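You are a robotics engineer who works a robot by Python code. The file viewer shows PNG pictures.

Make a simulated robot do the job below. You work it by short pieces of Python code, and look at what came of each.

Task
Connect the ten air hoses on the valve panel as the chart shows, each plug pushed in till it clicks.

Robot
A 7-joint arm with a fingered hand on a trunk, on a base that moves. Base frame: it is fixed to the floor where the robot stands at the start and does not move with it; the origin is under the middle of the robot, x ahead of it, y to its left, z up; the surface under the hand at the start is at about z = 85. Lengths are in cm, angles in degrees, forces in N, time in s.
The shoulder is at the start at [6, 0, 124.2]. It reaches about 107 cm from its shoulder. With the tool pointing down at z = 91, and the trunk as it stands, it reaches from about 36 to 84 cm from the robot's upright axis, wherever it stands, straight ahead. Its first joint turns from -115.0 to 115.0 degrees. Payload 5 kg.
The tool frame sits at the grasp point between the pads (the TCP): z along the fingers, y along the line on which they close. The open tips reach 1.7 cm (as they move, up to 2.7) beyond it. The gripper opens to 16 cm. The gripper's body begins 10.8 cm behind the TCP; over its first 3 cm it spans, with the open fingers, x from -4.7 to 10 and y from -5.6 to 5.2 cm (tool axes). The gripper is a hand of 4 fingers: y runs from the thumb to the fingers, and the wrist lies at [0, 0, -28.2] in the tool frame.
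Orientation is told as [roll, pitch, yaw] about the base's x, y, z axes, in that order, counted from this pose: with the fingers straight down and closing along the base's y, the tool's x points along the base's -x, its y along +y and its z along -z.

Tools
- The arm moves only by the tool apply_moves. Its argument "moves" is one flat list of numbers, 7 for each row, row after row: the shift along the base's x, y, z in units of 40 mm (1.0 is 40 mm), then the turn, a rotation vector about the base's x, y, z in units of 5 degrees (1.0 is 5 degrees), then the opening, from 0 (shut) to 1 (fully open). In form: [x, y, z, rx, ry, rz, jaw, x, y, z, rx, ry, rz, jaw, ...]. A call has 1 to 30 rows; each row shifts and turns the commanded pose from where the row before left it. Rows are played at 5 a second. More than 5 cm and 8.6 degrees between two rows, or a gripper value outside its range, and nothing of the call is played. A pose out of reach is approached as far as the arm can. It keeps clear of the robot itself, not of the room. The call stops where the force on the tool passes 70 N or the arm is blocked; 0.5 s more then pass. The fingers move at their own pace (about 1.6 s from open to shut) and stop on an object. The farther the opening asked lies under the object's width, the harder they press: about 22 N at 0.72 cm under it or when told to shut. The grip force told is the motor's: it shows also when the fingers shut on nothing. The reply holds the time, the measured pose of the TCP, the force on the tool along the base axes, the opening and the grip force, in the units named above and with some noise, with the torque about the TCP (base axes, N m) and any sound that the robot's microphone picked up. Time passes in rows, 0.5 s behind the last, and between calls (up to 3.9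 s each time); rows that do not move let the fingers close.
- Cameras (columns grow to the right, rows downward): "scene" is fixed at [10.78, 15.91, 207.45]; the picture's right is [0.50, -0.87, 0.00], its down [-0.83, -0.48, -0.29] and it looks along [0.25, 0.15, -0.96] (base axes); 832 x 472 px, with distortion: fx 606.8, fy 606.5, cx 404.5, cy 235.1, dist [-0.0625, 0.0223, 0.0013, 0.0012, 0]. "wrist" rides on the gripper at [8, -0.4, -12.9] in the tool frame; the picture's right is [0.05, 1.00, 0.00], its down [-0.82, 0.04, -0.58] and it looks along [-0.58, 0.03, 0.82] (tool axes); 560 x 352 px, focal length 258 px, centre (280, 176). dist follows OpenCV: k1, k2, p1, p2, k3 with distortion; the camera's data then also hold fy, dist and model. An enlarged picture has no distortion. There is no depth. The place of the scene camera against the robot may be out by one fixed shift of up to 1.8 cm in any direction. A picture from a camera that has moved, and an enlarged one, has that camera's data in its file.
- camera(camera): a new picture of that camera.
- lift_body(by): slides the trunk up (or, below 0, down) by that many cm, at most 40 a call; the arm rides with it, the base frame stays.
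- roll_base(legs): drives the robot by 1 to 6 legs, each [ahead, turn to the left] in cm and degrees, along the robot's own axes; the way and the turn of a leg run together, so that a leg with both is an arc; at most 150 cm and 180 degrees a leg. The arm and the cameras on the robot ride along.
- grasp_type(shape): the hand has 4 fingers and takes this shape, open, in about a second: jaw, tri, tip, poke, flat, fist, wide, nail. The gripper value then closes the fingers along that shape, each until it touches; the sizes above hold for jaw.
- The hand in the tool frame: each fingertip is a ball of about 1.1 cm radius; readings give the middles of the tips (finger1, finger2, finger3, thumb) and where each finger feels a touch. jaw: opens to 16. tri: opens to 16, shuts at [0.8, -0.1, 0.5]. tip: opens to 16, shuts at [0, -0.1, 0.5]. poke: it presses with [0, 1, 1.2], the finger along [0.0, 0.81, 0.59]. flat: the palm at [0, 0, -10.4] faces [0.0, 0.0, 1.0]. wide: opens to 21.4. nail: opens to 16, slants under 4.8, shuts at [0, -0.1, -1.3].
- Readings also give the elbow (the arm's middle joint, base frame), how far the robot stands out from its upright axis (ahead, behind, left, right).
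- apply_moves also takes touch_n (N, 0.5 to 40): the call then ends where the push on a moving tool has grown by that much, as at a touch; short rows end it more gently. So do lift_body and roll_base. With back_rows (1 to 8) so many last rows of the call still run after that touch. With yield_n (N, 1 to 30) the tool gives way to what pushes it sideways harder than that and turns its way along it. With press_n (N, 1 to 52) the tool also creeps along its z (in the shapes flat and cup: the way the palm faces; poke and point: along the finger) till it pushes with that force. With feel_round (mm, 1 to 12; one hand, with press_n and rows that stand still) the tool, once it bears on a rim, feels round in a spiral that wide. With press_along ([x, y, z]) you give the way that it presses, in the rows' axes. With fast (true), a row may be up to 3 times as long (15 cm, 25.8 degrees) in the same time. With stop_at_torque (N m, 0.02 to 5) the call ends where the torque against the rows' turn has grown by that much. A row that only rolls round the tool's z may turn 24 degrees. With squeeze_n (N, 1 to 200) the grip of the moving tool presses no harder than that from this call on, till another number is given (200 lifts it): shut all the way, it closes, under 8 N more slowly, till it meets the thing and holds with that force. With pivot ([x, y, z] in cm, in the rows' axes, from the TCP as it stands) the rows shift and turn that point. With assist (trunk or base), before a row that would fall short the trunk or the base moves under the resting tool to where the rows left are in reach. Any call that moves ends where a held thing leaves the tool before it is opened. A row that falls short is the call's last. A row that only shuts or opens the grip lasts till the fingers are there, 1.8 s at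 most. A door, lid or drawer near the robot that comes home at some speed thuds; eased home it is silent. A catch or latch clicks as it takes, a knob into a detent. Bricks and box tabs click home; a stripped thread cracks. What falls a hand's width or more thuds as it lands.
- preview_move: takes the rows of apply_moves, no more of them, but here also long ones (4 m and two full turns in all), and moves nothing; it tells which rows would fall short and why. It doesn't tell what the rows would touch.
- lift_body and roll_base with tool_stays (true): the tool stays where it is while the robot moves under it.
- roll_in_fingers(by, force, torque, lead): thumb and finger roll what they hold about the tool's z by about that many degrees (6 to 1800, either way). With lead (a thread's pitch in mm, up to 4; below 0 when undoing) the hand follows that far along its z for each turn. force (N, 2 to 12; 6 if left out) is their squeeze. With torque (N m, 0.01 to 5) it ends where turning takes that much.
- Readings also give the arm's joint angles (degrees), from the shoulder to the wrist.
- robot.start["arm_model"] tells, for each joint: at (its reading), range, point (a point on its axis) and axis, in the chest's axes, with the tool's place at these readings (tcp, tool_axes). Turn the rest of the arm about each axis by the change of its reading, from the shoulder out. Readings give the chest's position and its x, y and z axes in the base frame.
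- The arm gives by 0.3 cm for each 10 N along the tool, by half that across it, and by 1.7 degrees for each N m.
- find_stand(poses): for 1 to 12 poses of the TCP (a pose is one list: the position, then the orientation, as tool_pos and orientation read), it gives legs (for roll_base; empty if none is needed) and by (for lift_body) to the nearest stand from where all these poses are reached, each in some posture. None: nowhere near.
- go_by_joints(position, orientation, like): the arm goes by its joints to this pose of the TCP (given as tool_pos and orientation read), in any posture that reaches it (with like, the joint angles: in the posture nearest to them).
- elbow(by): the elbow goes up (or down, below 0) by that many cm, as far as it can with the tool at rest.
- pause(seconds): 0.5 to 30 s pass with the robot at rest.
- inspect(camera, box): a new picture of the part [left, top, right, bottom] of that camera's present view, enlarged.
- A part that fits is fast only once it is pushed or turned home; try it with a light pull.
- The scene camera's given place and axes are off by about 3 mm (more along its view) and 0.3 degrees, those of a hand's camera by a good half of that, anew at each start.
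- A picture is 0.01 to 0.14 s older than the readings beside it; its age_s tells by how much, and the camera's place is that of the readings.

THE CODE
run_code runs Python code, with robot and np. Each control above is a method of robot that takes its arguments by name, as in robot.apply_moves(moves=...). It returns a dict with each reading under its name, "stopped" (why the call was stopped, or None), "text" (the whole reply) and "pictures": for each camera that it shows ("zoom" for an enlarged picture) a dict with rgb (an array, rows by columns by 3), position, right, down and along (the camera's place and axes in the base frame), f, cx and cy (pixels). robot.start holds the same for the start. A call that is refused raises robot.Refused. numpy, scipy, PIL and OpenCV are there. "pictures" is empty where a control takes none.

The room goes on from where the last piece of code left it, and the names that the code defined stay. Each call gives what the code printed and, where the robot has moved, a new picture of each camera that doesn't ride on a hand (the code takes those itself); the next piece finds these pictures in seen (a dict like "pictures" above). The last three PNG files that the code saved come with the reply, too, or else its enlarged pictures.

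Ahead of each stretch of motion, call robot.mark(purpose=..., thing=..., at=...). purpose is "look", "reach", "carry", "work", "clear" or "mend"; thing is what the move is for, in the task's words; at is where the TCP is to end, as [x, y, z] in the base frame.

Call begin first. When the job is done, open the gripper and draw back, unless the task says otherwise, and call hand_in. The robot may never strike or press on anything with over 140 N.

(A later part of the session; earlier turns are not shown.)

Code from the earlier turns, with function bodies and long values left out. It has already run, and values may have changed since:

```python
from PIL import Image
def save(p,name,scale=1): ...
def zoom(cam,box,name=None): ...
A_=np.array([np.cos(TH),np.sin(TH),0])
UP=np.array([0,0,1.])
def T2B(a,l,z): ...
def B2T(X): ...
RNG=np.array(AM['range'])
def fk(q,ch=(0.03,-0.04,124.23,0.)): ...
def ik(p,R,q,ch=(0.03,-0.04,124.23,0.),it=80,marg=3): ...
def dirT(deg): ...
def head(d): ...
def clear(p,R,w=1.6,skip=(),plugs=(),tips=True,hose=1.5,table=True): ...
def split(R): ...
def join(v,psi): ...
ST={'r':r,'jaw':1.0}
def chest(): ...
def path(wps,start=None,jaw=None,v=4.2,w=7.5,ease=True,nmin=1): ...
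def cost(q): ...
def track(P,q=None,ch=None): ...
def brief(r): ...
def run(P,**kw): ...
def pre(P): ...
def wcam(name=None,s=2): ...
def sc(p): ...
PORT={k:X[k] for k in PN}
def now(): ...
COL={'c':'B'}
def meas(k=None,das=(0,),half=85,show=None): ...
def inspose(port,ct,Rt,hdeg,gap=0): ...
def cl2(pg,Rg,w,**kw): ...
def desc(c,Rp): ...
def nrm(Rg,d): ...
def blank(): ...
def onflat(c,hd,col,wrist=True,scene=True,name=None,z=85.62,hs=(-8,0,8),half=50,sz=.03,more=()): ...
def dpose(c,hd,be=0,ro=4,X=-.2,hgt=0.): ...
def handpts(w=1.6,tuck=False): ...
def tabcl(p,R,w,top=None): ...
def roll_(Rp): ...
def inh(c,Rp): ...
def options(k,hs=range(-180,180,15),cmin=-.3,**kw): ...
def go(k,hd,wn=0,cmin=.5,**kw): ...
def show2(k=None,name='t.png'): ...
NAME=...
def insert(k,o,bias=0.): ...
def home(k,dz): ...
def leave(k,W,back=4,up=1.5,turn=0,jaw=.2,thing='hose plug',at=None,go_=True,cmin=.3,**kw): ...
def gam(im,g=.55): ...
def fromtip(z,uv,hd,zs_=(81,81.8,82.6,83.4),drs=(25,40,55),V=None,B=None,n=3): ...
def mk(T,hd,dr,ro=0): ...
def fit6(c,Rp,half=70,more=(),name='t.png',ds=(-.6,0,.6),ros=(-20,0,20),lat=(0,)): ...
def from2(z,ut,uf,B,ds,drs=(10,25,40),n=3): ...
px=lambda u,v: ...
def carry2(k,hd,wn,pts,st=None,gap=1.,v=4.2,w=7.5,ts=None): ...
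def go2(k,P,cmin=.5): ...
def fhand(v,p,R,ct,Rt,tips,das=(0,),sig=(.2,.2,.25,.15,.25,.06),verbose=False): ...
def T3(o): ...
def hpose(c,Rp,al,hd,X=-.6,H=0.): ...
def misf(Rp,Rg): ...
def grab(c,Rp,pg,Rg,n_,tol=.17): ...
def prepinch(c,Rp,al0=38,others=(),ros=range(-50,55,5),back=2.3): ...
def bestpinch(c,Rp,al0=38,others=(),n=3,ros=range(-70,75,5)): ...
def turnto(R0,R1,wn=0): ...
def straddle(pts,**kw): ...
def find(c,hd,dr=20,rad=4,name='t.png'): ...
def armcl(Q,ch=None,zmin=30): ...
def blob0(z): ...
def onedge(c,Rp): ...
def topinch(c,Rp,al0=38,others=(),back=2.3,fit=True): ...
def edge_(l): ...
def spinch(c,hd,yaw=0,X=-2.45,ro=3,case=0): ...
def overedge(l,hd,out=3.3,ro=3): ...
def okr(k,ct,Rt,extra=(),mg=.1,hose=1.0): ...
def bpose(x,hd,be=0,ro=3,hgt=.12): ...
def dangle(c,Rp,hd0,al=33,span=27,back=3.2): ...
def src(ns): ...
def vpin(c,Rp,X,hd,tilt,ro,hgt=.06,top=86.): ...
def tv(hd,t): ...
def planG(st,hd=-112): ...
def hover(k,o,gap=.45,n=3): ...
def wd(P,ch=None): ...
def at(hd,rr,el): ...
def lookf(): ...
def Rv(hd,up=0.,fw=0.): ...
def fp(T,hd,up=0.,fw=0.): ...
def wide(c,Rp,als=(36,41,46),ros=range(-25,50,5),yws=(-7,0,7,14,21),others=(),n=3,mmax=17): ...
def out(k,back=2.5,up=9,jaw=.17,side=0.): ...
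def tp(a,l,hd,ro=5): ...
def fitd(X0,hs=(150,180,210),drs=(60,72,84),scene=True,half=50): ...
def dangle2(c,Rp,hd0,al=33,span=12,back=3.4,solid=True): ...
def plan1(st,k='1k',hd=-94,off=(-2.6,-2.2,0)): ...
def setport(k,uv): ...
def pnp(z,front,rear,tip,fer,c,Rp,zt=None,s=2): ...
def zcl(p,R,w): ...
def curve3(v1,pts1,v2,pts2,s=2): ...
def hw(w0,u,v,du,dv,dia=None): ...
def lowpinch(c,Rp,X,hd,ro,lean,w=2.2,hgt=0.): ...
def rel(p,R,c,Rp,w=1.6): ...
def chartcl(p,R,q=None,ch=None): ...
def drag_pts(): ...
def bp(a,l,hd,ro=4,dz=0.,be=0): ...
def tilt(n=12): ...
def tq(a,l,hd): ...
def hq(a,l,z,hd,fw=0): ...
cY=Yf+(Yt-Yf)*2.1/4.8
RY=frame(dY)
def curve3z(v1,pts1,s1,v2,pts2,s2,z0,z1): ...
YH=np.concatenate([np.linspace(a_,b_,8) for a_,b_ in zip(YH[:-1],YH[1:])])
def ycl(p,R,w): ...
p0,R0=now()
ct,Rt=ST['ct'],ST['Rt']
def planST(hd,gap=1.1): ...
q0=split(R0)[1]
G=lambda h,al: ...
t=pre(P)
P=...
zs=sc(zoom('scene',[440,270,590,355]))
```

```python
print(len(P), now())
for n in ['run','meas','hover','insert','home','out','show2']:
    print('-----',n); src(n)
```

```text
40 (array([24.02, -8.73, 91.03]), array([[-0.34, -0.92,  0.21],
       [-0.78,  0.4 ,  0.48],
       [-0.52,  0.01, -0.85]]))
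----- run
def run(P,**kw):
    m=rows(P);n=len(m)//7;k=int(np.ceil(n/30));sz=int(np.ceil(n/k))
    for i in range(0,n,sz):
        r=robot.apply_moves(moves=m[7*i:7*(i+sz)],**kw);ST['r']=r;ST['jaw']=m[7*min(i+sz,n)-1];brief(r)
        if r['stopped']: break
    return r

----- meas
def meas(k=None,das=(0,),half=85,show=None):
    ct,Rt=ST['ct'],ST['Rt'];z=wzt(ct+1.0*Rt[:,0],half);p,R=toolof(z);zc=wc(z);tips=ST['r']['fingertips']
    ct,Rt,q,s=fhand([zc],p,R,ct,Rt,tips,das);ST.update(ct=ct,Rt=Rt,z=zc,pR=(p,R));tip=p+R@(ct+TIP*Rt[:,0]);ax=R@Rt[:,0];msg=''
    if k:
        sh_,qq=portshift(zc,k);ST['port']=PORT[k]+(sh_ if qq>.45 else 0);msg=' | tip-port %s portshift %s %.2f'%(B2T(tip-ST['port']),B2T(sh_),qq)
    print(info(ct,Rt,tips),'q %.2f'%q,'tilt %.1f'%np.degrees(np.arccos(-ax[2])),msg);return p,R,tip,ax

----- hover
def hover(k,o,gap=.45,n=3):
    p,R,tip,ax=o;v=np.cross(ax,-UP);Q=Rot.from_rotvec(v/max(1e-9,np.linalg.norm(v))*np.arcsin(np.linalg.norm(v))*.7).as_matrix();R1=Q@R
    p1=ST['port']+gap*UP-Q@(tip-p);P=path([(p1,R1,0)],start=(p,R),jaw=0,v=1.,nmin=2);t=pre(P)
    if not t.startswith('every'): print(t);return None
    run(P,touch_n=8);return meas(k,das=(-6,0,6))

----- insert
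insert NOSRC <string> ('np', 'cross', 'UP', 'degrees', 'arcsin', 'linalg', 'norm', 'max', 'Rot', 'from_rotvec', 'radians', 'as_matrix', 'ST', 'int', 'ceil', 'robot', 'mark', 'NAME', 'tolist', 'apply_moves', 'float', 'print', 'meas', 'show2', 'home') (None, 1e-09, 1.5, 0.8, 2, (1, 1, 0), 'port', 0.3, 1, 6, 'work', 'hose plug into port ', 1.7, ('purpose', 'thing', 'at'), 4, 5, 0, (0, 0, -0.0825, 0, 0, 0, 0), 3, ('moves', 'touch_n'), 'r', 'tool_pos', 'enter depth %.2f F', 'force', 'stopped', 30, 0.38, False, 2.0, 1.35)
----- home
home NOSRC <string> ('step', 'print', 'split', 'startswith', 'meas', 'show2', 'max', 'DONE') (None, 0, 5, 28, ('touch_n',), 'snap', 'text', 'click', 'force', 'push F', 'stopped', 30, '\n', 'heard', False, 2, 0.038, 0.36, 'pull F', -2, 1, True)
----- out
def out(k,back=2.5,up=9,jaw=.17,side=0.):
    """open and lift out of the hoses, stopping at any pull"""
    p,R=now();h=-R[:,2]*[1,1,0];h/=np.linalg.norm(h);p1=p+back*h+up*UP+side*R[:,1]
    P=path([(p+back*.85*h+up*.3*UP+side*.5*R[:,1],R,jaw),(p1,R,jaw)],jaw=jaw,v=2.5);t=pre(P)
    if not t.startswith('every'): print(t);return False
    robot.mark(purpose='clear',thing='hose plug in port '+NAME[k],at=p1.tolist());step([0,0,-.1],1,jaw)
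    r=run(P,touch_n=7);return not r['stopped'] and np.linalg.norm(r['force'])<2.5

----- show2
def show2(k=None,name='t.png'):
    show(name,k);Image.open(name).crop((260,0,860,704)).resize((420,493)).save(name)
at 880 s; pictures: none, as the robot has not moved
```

```python
robot.mark(purpose='carry',thing='black hose plug to port '+NAME['STk'],at=P[-1][0].tolist())
r=run(P)
print(r['text'])
o=meas('STk');show2('STk')
```

```text
t 884.8 T [ 47.63  -1.5  123.2 ] o [0.1, -14.6, -146.5] F [-0.2, -0.6, -0.5] M [0.02, -0.02, 0.0] w 1.18 g 22.3 q [  1  47  13  65 -41 100  60] stop: None
   | touch: [-, [0.01, 0.83, 0.5], -, [0.03, -0.7, 0.39]]
   | joints allow a turn about the tool's z of: [190.0, -240.0]
t 889.1 T [58.62 18.3  94.84] o [2.2, -38.4, -2.4] F [0.0, -0.6, 0.6] M [0.04, -0.01, 0.01] w 1.18 g 22.7 q [-25  70  12  78 -99  44  24] stop: None
   | touch: [-, [-0.03, 0.71, 0.4], -, [0.02, -0.68, 0.4]]
   | joints allow a turn about the tool's z of: [180.0, -190.0]
time_s: 889.1
tool_pos: [40.58, 46.09, 94.84]
orientation: [2.2, -38.4, -2.4]
force: [0.0, -0.6, 0.6]
wrist_torque: [0.04, -0.01, 0.01]
width: 1.18
finger_force: 22.7
shape: tip
fingertips: [[3.03, 9.74, 0.41], [-0.06, 1.39, 0.54], [-3.0, 9.51, 0.49], [-0.01, -1.62, 0.33]]
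touch: [-, [-0.03, 0.71, 0.4], -, [0.02, -0.68, 0.4]]
joint angles: [-24.9, 70.1, 11.8, 77.5, -99.1, 44.4, 24.4]
elbow: [12.11, 22.73, 147.31]
joints allow a turn about the tool's z of: [180.0, -190.0]
trunk travel left (down, up): [-98.6, 0.4]
robot x, y, heading: [-18.9, -7.7, 21.9]
stands out: [82.7, 30.2, 39.9, 34.5]
chest position: [-18.58, -7.49, 137.68]
chest axes: [[0.9279, 0.3729, 0.0], [-0.3729, 0.9279, -0.0001], [0.0, 0.0001, 1.0]]
c [ 0.43 -0.14  0.79] alpha 38.9 side -2.1 pinch X -0.57 H -0.13 q 0.87 tilt 0.5  | tip-port [0.05 0.24 1.26] portshift [-0.13 -0.18 -0.09] 0.97
at 889 s; pictures: scene, t.png
```

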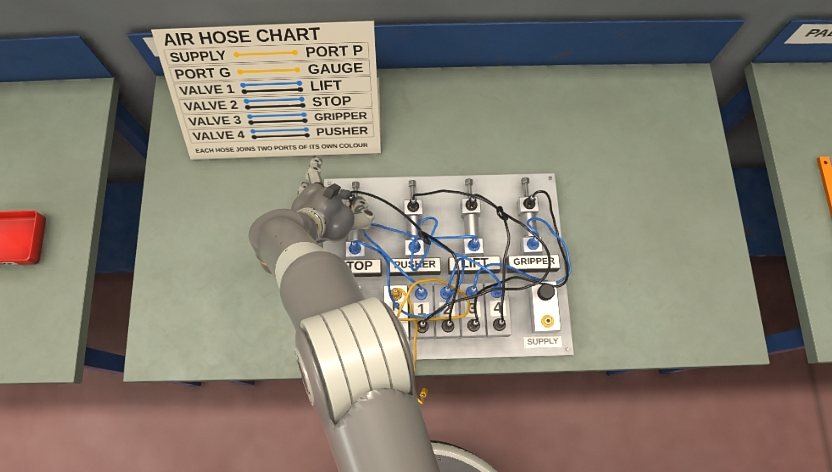

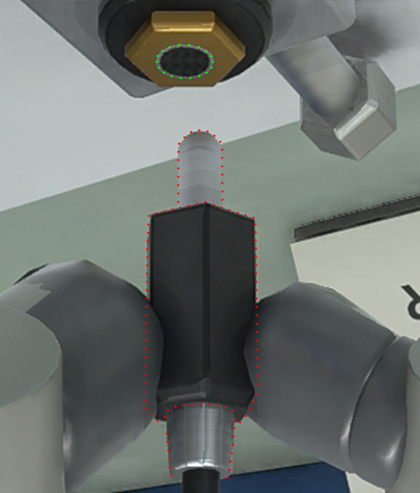

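```python
robot.mark(purpose='carry',thing='black hose plug to port '+NAME['STk'],at=(o[0]-[0,0,.8]).tolist())
o=hover('STk',o);show2('STk')
```

```text
t 889.9 T [58.52 18.03 94.11] o [2.2, -38.5, -2.6] F [-1.2, -0.3, -0.7] M [0.0, 0.03, -0.02] w 1.18 g 21.8 q [ -25   71   12   77 -100   44   25] stop: None
   | touch: [-, [-0.03, 0.68, 0.43], -, [-0.04, -0.63, 0.46]]
   | joints allow a turn about the tool's z of: [150.0, -200.0]
c [ 0.45 -0.14  0.76] alpha 40.0 side -2.1 pinch X -0.56 H -0.16 q 0.86 tilt 1.3  | tip-port [-0.   -0.03  0.35] portshift [-0.02 -0.03 -0.  ] 0.94
at 890 s; pictures: scene, t.png
```

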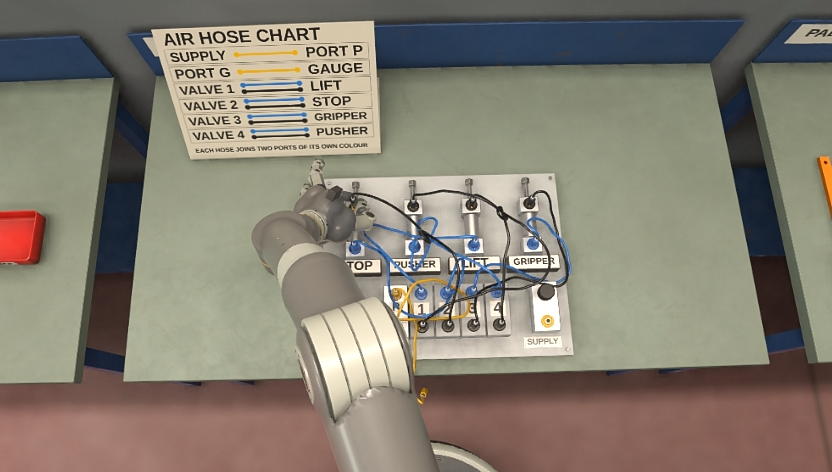

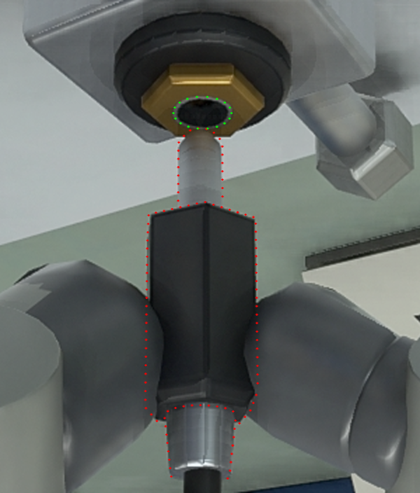

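```python
print(insert('STk',o,0.))
```

```text
enter depth 0.33 F [-0.2, -0.9, 4.4] None
c [ 0.45 -0.15  0.71] alpha 40.6 side -2.8 pinch X -0.52 H -0.19 q 0.82 tilt 1.7  | tip-port [-0.21  0.13 -0.32] portshift [-0.15 -0.2  -0.13] 0.56
False
at 891 s; pictures: scene, t.png
```

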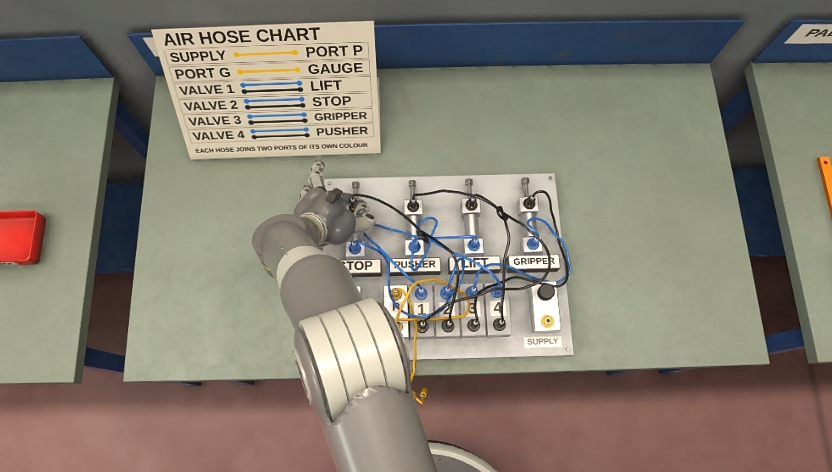

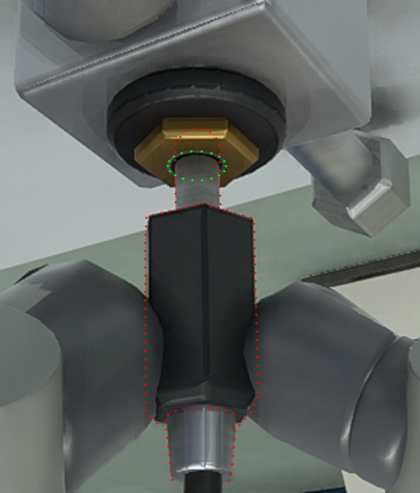

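```python
robot.mark(purpose='work',thing='hose plug into port '+NAME['STk'],at=(now()[0]-[0,0,1.2]).tolist())
print(home('STk',1.5))
```

```text
push F [0.0, -1.6, 14.6] snap True None ['heard: snap']
pull F [0.5, -1.3, -3.1]
c [ 0.36 -0.16  0.83] alpha 41.6 side -2.3 pinch X -0.58 H -0.01 q 0.68 tilt 2.6  | tip-port [-0.19 -0.03 -1.47] portshift [-0.08 -0.01 -0.23] 0.31
True
at 893 s; pictures: scene, t.png
```

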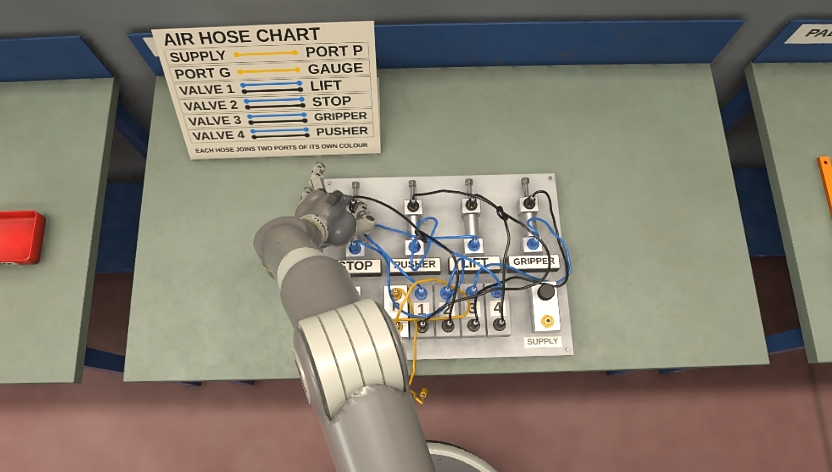

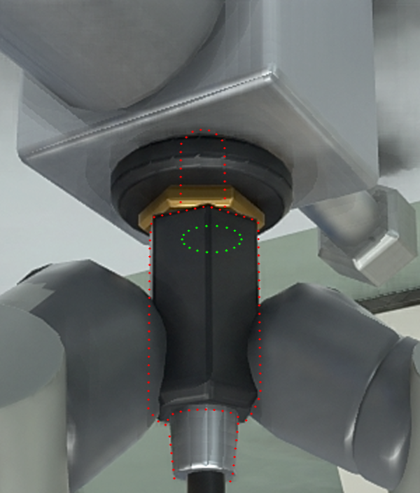

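```python
z=robot.inspect(camera='scene',box=[280,140,440,290]);Image.fromarray(z['pictures']['zoom']['rgb']).save('a.png')
z=robot.inspect(camera='scene',box=[350,260,520,430]);Image.fromarray(z['pictures']['zoom']['rgb']).save('b.png')
z=robot.camera(camera='wrist');Image.fromarray(z['pictures']['wrist']['rgb']).resize((1120,704)).save('c.png')
p,R=now();print(B2T(p),head(R[:,2]),head(R[:,1]),[B2T(p+R@np.array(t)).round(1) for t in ST['r']['fingertips']])
```

```text
[58.44 18.26 92.08] -29.788544349046866 57.69885542773659 [array([61.9, 27.7, 90.2]), array([59.5, 19.2, 91.7]), array([65.7, 24.8, 93.9]), array([57.7, 16.7, 91.8])]
at 893 s; pictures: a.png, b.png, c.png
```

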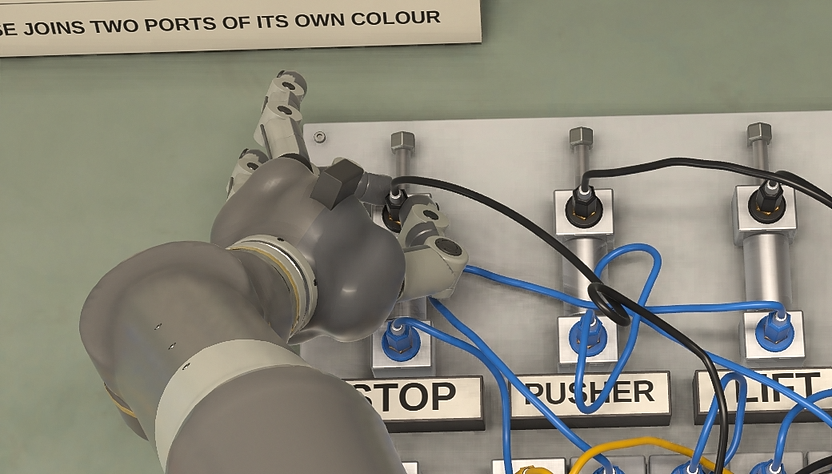

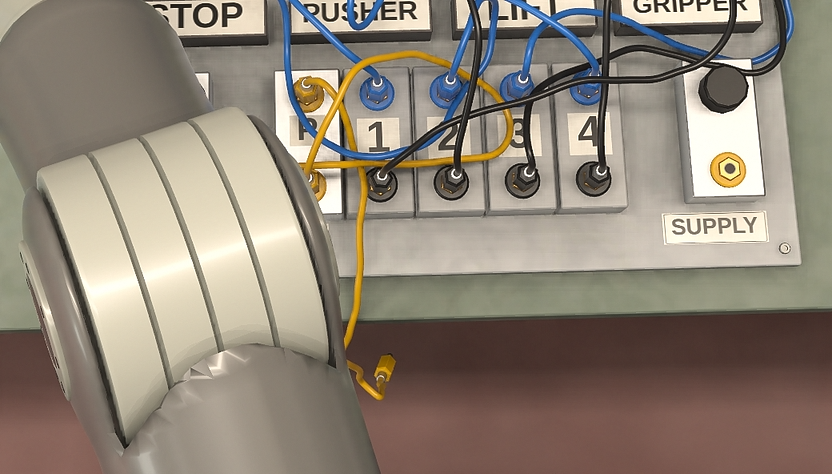

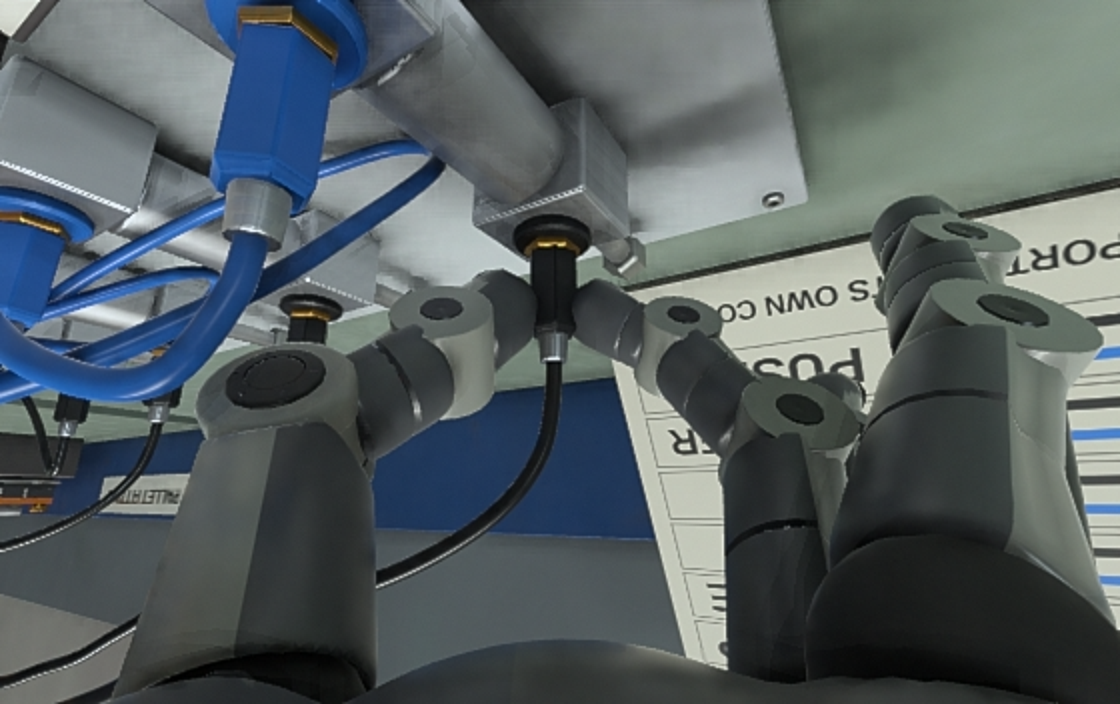

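```python
p,R=now()
h=dirT(150);p1=p+4.5*h+16*UP
Pq=path([(p+2.6*h+3*UP,R,.17),(p1,R,.17)],jaw=.17,v=2.5)
print(pre(Pq),min(chartcl(a[0],a[1]) for a in Pq), B2T(p+R@np.array([8,-.4,-12.9])))
print(out('STk',back=4.,up=15))
z=robot.inspect(camera='scene',box=[350,260,520,430]);Image.fromarray(z['pictures']['zoom']['rgb']).save('b.png')
z=robot.camera(camera='wrist');Image.fromarray(z['pictures']['wrist']['rgb']).resize((1120,704)).save('c.png')
```

```text
every row is in reach (9.8, 40.5) [46.02 25.43 97.05]
t 902.2 T [ 54.91  20.13 107.26] o [2.5, -39.0, -2.5] F [-0.1, -0.6, 0.1] M [0.0, 0.0, 0.02] w 2.7 g 0.0 q [-26  53  14  91 -94  48  20] stop: None
   | joints allow a turn about the tool's z of: [150.0, -190.0]
True
at 902 s; pictures: scene, b.png, c.png
```

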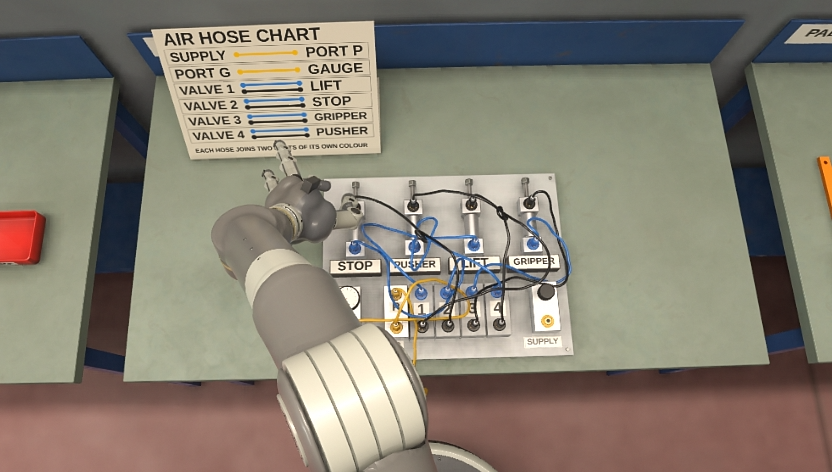

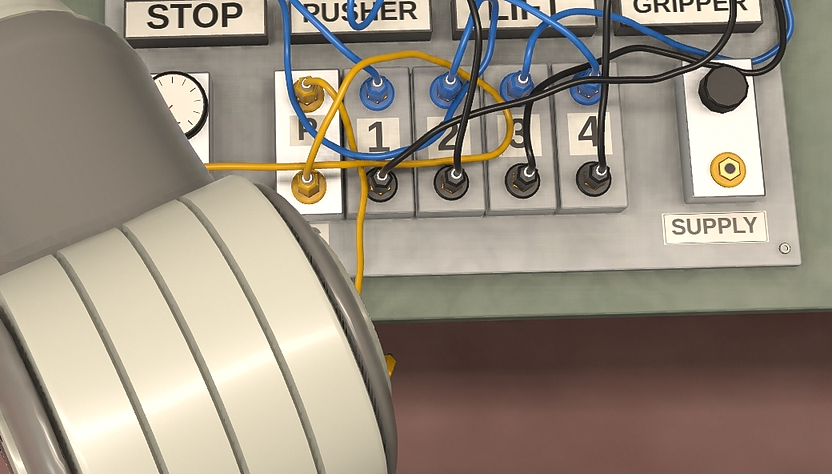

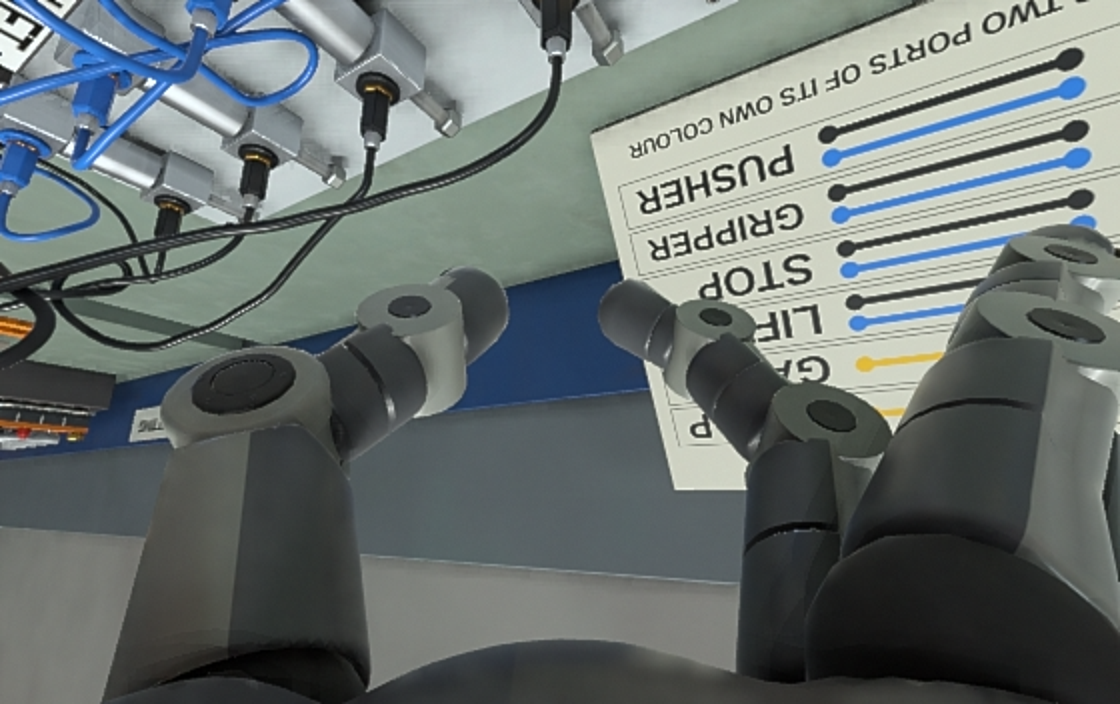

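```python
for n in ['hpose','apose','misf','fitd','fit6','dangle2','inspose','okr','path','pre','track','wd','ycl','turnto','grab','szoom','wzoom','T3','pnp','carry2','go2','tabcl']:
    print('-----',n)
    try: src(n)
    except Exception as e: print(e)
print(B2T(cY),RY,[B2T(y).round(1) for y in YH], ST['r']['joint angles'] if 'joint angles' in ST['r'] else ST['r'].keys())
```

```text
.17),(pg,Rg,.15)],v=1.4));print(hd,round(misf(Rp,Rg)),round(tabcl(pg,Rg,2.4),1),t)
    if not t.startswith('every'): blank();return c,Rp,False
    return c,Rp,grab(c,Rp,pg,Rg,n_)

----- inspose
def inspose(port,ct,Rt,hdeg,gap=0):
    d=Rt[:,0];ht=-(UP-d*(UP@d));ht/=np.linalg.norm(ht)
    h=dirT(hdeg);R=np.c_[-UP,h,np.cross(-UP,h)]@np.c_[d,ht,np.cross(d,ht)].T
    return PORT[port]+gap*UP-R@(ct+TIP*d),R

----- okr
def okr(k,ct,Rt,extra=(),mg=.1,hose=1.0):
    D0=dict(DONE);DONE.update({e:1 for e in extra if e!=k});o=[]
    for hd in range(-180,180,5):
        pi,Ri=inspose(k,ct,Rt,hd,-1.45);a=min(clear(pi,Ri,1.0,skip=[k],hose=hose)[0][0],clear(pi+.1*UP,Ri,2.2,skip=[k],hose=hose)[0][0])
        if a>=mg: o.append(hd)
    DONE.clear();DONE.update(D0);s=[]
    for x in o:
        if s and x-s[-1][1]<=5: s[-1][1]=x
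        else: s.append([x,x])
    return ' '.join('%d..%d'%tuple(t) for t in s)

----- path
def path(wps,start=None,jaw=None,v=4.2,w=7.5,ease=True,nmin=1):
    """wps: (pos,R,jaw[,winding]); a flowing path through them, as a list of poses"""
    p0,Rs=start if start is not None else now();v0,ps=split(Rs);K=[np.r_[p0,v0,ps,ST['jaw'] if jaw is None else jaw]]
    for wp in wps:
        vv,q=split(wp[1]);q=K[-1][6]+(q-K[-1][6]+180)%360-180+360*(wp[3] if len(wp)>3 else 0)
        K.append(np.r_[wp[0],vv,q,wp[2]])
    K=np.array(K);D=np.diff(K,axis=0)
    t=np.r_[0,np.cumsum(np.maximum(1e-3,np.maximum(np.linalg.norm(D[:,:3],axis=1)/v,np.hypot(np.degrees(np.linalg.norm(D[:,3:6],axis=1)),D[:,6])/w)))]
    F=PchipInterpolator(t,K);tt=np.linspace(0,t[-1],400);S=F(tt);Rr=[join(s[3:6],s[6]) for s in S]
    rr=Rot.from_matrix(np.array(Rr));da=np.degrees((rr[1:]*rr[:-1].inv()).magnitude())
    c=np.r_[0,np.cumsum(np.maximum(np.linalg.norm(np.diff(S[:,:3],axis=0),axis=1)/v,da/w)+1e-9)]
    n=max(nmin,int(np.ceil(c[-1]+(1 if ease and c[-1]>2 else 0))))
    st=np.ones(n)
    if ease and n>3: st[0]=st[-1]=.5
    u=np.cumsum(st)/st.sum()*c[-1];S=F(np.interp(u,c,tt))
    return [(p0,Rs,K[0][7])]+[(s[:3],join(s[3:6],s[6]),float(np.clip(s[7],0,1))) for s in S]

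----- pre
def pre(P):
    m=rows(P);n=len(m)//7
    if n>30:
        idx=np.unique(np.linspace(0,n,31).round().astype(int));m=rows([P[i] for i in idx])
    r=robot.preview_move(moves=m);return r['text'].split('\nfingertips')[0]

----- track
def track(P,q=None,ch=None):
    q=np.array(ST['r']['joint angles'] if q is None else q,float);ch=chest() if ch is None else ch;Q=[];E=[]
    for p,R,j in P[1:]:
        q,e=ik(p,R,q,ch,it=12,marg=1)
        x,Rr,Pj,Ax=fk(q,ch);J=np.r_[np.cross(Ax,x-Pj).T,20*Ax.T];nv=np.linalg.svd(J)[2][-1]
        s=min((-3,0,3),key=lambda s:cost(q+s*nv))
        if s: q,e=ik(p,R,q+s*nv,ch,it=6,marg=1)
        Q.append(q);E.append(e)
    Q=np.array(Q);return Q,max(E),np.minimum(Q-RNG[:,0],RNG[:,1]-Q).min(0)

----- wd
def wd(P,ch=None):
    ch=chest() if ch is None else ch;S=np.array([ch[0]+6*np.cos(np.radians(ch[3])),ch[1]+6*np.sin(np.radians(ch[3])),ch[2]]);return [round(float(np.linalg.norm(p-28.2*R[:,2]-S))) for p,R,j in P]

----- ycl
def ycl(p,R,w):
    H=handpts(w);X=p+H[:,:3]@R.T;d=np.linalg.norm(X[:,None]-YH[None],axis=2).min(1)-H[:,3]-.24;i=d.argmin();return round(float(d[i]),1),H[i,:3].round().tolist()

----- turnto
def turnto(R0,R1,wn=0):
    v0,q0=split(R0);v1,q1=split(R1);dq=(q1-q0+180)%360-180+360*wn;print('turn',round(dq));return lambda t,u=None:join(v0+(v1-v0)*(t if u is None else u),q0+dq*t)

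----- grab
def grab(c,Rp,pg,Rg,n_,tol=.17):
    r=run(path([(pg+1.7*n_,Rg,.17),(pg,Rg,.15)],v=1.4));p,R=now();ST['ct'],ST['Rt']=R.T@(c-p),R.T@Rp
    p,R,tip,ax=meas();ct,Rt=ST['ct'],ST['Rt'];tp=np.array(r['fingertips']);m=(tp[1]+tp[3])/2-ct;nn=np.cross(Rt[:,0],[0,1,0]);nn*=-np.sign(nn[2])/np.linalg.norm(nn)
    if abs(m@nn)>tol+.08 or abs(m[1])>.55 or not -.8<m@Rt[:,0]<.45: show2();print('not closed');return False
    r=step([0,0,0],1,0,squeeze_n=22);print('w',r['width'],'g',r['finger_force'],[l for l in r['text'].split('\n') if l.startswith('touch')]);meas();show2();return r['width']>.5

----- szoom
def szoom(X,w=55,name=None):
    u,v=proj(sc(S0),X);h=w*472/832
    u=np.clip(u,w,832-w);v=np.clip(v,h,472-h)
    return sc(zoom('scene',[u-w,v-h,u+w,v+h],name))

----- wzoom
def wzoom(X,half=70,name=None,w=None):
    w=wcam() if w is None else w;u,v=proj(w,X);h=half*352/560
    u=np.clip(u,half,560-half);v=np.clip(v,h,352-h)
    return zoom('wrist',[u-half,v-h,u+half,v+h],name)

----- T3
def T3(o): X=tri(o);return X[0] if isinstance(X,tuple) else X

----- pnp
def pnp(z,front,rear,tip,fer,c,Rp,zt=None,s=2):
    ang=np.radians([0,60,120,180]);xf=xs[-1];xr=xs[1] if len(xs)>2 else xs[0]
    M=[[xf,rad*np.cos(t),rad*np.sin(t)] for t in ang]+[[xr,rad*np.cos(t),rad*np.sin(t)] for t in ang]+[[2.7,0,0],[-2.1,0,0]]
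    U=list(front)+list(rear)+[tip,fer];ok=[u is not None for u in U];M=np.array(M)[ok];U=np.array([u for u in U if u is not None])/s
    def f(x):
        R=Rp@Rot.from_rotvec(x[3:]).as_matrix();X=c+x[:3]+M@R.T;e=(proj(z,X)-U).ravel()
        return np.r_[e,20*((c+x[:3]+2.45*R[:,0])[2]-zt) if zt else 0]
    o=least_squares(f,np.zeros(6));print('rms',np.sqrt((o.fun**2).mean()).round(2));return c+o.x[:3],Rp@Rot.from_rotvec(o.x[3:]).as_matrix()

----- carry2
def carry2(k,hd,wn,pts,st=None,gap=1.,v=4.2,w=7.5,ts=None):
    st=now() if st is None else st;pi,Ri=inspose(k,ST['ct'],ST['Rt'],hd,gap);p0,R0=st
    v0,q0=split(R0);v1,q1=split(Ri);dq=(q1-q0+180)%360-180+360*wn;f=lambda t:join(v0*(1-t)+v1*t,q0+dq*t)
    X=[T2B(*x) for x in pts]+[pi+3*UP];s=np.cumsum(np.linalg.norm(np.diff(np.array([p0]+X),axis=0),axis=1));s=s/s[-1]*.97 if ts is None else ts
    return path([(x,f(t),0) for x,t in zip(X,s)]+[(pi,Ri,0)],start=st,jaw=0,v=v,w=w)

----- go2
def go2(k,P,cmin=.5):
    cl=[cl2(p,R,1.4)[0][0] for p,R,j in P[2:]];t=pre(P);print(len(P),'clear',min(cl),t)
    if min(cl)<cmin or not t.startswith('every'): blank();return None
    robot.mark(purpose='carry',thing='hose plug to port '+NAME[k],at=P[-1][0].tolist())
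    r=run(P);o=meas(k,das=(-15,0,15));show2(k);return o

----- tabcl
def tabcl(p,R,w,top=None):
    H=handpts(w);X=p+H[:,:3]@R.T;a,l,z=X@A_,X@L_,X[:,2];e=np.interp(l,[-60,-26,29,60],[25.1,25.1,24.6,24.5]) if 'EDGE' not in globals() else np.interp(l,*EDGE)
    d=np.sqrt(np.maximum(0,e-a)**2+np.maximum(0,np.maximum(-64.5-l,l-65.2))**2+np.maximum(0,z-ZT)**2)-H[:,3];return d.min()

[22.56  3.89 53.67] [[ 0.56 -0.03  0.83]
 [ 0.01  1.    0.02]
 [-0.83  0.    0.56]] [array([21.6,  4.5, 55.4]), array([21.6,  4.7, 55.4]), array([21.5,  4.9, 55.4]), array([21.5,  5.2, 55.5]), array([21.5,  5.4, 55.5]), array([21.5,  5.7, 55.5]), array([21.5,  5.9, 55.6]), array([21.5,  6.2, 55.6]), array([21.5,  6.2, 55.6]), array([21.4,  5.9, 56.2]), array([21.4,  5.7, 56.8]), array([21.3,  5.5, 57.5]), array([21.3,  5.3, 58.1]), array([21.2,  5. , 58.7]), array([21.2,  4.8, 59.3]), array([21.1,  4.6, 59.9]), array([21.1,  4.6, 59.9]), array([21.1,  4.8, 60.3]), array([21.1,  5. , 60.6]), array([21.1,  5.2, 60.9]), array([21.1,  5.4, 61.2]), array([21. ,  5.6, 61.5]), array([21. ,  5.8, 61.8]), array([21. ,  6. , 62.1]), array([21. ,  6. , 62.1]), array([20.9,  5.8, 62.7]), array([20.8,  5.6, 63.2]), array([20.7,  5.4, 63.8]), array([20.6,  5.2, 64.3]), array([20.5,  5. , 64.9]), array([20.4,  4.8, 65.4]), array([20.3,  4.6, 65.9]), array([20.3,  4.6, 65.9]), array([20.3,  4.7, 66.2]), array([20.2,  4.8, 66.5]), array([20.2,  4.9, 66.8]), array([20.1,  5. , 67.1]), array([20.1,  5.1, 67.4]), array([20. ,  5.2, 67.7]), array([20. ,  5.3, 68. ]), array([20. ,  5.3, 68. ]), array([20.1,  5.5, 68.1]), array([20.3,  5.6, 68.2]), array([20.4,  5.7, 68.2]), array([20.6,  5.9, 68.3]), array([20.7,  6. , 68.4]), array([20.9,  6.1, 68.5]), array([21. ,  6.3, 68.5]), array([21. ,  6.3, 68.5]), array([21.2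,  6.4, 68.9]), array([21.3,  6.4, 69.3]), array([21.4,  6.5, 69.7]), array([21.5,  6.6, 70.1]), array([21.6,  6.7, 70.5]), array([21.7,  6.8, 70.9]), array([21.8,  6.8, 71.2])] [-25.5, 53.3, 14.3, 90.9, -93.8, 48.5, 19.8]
at 902 s; pictures: none, as the robot has not moved
```

```python
COL['c']='Y'
print(desc(cY,RY))
ch0=chest();print(ch0)
for h in range(-170,-80,10):
    pg,Rg,n_=hpose(cY,RY,36,h);print(h,round(misf(RY,Rg)),B2T(pg-28.2*Rg[:,2]).round(),ycl(pg,Rg,2.4),round(head(-Rg[:,2])),round(np.degrees(np.arccos(-Rg[2,2]))))
pg,Rg,n_=hpose(cY,RY,36,-120)
p,R=now()
for wn in (0,-1):
    f=turnto(R,Rg,wn)
    pl=pg+9*n_-4*RY[:,0]+20*UP
    Pq=path([(T2B(44,16,113),f(.25),.18),(T2B(30,6,112),f(.5),.18),(T2B(17,-3,100),f(.75),.18),(pl,Rg,.18)])
    Q,e,mg=track(Pq);print(wn,len(Pq),B2T(pl),Q[-1].round(),round(e,2),mg.round(),wd(Pq)[::4]);print(pre(Pq))
```

```text
[22.56  3.89 53.67] hd -30 droop 56 roll 0
(-18.74, -7.44, 137.71, np.float64(21.893971246720692))
-170 15 [-4.  5. 67.] (1.1, [0.0, 3.0, -0.0]) 178 64
-160 25 [-3.  3. 68.] (1.2, [0.0, 2.0, 1.0]) -177 61
-150 26 [-2.  0. 69.] (1.3, [0.0, 2.0, 1.0]) -171 58
-140 17 [-1. -1. 70.] (1.3, [0.0, -2.0, 0.0]) -167 55
-130 8 [ 1. -3. 72.] (1.3, [0.0, -2.0, 0.0]) -162 52
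-120 0 [ 2. -4. 73.] (1.3, [0.0, -2.0, 0.0]) -158 48
-110 8 [ 4. -5. 75.] (1.3, [0.0, -2.0, 0.0]) -153 44
-100 17 [ 6. -5. 76.] (1.3, [0.0, -2.0, 0.0]) -149 40
-90 25 [ 8. -6. 77.] (1.1, [-3.0, -3.0, -13.0]) -145 36
turn 105
0 20 [15.39 -2.69 77.69] [ 111.  111.   27.  121. -163.   13. -126.] 7.54 [  1.  39.  96.   1.   1. 119.  46.] [60, 44, 27, 20, 34]
would fall short: row 8, 9, 10, 11, 12, 13, 14, 15, 16, 17, 18, 19 (row 8: joint 4 at its end (1 is at the shoulder); short by 3.0 cm and 4.0 degrees; another posture of the arm reaches the last pose; with assist the robot looks for a place from which the rows are in reach)
turn -255
-1 39 [15.39 -2.69 77.69] [ 95. 105.  19. 123. -41. -29. 142.] 8.57 [ 1. 34. 77.  1.  1. 89.  1.] [60, 55, 48, 41, 32, 25, 20, 23, 30, 40]
would fall short: row 14, 15, 16, 17, 18, 19, 20, 21, 22, 23, 24, 25, 26, 27, 28, 29, 30 (row 14: joint 4, 7 at its end (1 is at the shoulder); short by 1.4 cm and 5.0 degrees; another posture of the arm reaches the last pose; with assist the robot looks for a place from which the rows are in reach)
at 902 s; pictures: scene
```

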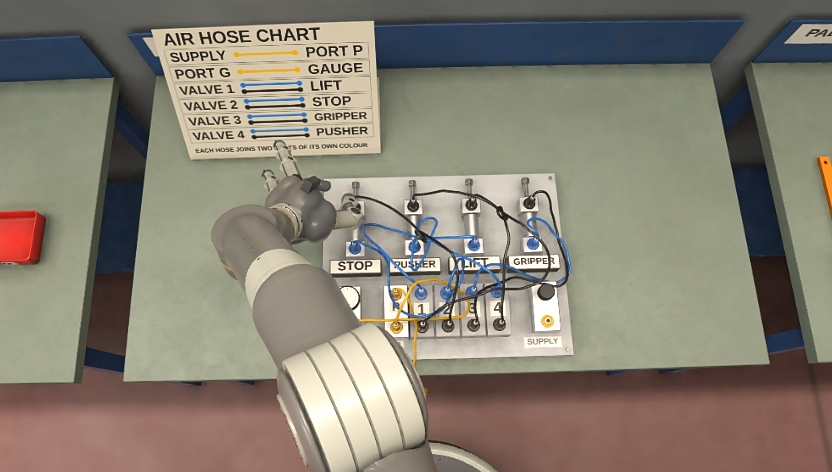

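```python
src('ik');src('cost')
rng=np.random.default_rng(0)
def sols(p,R,ch,n=40):
    S=[]
    for i in range(n):
        q0=rng.uniform(RNG[:,0]*.8,RNG[:,1]*.8)
        q,e=ik(p,R,q0,ch,it=60,marg=3)
        if e<.1:
            for k in range(25):
                x,Rr,Pj,Ax=fk(q,ch);J=np.r_[np.cross(Ax,x-Pj).T,20*Ax.T];nv=np.linalg.svd(J)[2][-1]
                s=min((-4,0,4),key=lambda s:cost(q+s*nv))
                if not s: break
                q,e=ik(p,R,q+s*nv,ch,it=6,marg=1)
            if e<.1 and not any(np.abs(q-s).max()<15 for s in S): S.append(q)
    return sorted(S,key=cost)
ch1=(ch0[0],ch0[1],119,ch0[3])
for h in (-120,180,120):
    pg,Rg,n_=hpose(cY,RY,36,h);print(h,B2T(pg-28.2*Rg[:,2]).round(),ycl(pg,Rg,2.4))
    for q in sols(pg,Rg,ch1)[:6]: print('   ',q.round(),round(cost(q),2),B2T(fk(q,ch1)[2][3]).round())
for hd in (-150,-120,-90):
    pi,Ri=inspose('SU',ST['ct'],ST['Rt'],hd,0);print('SU',hd)
    for q in sols(pi,Ri,ch0)[:4]: print('   ',q.round(),round(cost(q),2),B2T(fk(q,ch0)[2][3]).round())
print(okr('SU',ST['ct'],ST['Rt']))
```

```text
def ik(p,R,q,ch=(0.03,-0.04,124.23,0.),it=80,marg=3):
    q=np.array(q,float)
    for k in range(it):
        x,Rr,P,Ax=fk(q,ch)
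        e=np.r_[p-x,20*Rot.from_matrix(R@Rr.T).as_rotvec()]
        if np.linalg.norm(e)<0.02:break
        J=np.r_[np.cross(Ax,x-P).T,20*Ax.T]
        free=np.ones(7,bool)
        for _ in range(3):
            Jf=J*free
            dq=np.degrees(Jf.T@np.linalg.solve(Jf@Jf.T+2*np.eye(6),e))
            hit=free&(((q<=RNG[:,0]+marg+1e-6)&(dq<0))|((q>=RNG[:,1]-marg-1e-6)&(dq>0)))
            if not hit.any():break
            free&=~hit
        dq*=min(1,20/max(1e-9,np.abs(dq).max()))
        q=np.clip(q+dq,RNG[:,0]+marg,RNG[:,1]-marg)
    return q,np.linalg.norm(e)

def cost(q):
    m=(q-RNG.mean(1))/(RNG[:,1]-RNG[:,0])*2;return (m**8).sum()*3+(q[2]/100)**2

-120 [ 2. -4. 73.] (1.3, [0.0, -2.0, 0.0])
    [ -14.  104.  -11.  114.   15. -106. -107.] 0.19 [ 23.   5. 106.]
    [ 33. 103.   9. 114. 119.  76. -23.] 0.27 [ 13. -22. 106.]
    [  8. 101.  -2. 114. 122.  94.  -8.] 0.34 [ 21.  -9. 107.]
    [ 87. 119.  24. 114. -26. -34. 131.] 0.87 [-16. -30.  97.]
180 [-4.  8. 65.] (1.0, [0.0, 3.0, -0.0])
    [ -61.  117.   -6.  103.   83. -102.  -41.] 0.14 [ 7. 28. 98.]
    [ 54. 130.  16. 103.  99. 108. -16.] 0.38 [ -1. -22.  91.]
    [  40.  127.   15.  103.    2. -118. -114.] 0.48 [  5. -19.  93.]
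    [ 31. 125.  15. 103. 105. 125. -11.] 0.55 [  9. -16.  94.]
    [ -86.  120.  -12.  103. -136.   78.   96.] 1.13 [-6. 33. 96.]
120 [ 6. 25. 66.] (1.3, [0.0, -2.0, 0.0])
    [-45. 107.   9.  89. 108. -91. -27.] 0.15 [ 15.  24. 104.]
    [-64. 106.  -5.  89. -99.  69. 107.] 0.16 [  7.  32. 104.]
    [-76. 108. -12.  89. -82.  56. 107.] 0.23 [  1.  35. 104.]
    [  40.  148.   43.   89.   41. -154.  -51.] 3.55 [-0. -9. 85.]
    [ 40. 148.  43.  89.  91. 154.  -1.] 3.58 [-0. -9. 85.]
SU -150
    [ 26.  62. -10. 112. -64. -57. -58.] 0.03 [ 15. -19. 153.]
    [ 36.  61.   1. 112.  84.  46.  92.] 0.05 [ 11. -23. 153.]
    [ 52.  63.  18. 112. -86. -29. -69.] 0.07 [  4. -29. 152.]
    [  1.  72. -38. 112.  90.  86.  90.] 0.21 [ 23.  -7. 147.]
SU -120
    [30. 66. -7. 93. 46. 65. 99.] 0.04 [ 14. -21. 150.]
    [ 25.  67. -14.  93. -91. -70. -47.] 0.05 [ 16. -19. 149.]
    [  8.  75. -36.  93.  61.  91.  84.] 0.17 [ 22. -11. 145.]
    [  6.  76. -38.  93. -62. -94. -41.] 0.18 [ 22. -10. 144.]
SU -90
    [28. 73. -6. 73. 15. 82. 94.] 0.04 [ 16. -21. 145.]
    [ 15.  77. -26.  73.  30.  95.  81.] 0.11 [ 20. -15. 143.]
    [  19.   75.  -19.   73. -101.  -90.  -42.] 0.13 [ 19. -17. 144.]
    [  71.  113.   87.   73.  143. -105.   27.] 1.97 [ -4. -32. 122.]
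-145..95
at 902 s; pictures: none, as the robot has not moved
```

```python
pg,Rg,n_=hpose(cY,RY,36,-120)
p,R=now()
pl=pg+9*n_-3*RY[:,0]+19*UP
def rep(Pq,ch=None):
    Q,e,mg=track(Pq,ch=ch);print(len(Pq),'end q',Q[-1].round(),'e',round(e,2),'mg',mg.round(),'wd',min(wd(Pq)),max(wd(Pq)));print(Q[::4].round().astype(int));print('elbow',[B2T(fk(q,chest())[2][3]).round().tolist() for q in Q[::6]]);print('tab',round(min(tabcl(a[0],a[1],2.8) for a in Pq),1),'chart',min(chartcl(a[0],a[1])[0] for a in Pq));print(pre(Pq))
f=turnto(R,Rg,0)
PB=path([(T2B(42,30,108),f(.15),.18),(T2B(24,32,100),f(.35),.18),(T2B(15,20,86),f(.65),.18),(pl,Rg,.18)]);rep(PB)
f=turnto(R,Rg,-1)
PA=path([(T2B(50,8,117),f(.25),.18),(T2B(40,-12,116),f(.55),.18),(T2B(23,-22,105),f(.85),.18),(T2B(15,-14,88),f(.97),.18),(pl,Rg,.18)]);rep(PA)
```

```text
turn 105
22 end q [-111.  138.   -9.  118. -163.   97.   89.] e 1.56 mg [  1.  17. 130.  10.   1.  67.  62.] wd 36 60
[[ -28   52   13   93  -93   48   21]
 [ -45   44    8  109  -95   45   28]
 [ -65   46    1  126 -113   43   54]
 [ -71   69   -3  137 -160   65   77]
 [-111  110  -12  132 -163   77  105]
 [-111  138   -9  118 -163   97   89]]
elbow [[17.0, 14.0, 158.0], [6.0, 24.0, 163.0], [4.0, 35.0, 148.0], [-19.0, 31.0, 112.0]]
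tab 5.5 chart 20.6
would fall short: row 14, 15, 16, 17, 18, 19, 20, 21 (row 14: joint 5 at its end (1 is at the shoulder); short by 1.7 cm and 3.0 degrees; another posture of the arm reaches the last pose; with assist the robot looks for a place from which the rows are in reach)
turn -255
42 end q [ 94. 107.  19. 119. -43. -28. 144.] e 1.0 mg [  1.  44.  78.  12.  24. 118.   1.] wd 37 60
[[ -26   52   13   92  -93   46   24]
 [ -25   39    6  104  -88   34   56]
 [ -27   31   -5  114  -89   18   92]
 [  -2   26   12  123 -123   16  145]
 [  40   31   44  130 -140   20  169]
 [  71   45   64  132 -133   22  169]
 [  90   58   69  134 -121   20  168]
 [ 105   69   66  135 -104   17  163]
 [ 111   79   53  134  -97   13  171]
 [  97   86   25  129  -59  -20  158]
 [  94  107   19  119  -43  -28  144]]
elbow [[17.0, 13.0, 159.0], [10.0, 9.0, 167.0], [7.0, 1.0, 171.0], [-1.0, -20.0, 167.0], [-16.0, -31.0, 157.0], [-28.0, -32.0, 148.0], [-23.0, -35.0, 137.0]]
tab 5.5 chart 20.6
every row is in reach
at 902 s; pictures: scene
```

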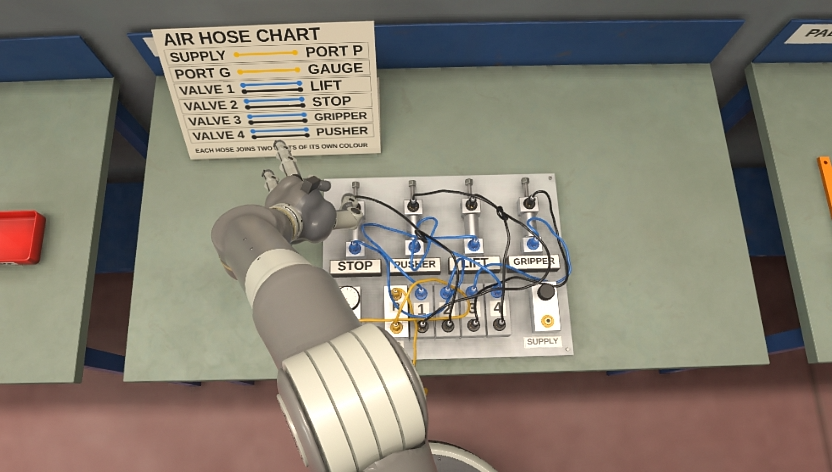

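```python
v0,q0=split(R);v1,q1=split(Rg);dq=(q1-q0+180)%360-180-360
def Rf(t,v): return join(v,q0+dq*t)
PA=path([(T2B(51,9,113),Rf(.22,v0*.45),.18),(T2B(40,-11,112),Rf(.55,v1*.0),.18),(T2B(24,-20,104),Rf(.85,tv(60,-20)*0+v1*.3),.18),(T2B(15,-14,88),Rf(.97,v1*.7),.18),(pl,Rg,.18)]);rep(PA)
# lowest hand point while over the panel
for a in PA[::3]:
    H=handpts(2.8);X=a[0]+H[:,:3]@a[1].T;m=(X@A_)+H[:,3]>26
    print(B2T(a[0]).round(),round((X[m,2]-H[m,3]).min(),1) if m.any() else None,end=' | ')
```

```text
42 end q [110. 113.  23. 119. -17. -16. 100.] e 0.02 mg [  2.  42. 105.  10.  74. 114.  72.] wd 36 60
[[-25  52  13  91 -90  47  21]
 [-16  45  15  93 -66  42  22]
 [-11  41  12  95 -43  42  25]
 [ -7  38   5  97 -24  44  30]
 [ -2  37   0  99 -14  49  39]
 [  6  36   0 102 -13  49  60]
 [ 12  33  -3 111  -3  39  77]
 [ 23  32  -2 123  21  25  80]
 [ 64  46  31 134  58  -3  65]
 [103  90  35 133  26 -22  76]
 [110 113  23 119 -17 -16 100]]
elbow [[17.0, 12.0, 158.0], [15.0, 5.0, 164.0], [13.0, 2.0, 166.0], [12.0, -3.0, 166.0], [9.0, -7.0, 168.0], [5.0, -14.0, 168.0], [-27.0, -34.0, 135.0]]
tab 5.5 chart 20.6
every row is in reach
[ 55.  20. 107.] 105.0 | [ 54.  17. 110.] 107.1 | [ 53.  13. 112.] 109.3 | [ 51.   9. 113.] 110.2 | [ 48.   4. 113.] 110.4 | [ 45.  -2. 113.] 110.4 | [ 42.  -7. 112.] 110.3 | [ 39. -12. 112.] 109.9 | [ 35. -16. 111.] 108.8 | [ 30. -19. 109.] 106.5 | [ 25. -20. 105.] 104.1 | [ 21. -18. 100.] 101.5 | [ 16. -14.  89.] None | [15. -8. 80.] None |
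at 902 s; pictures: scene
```

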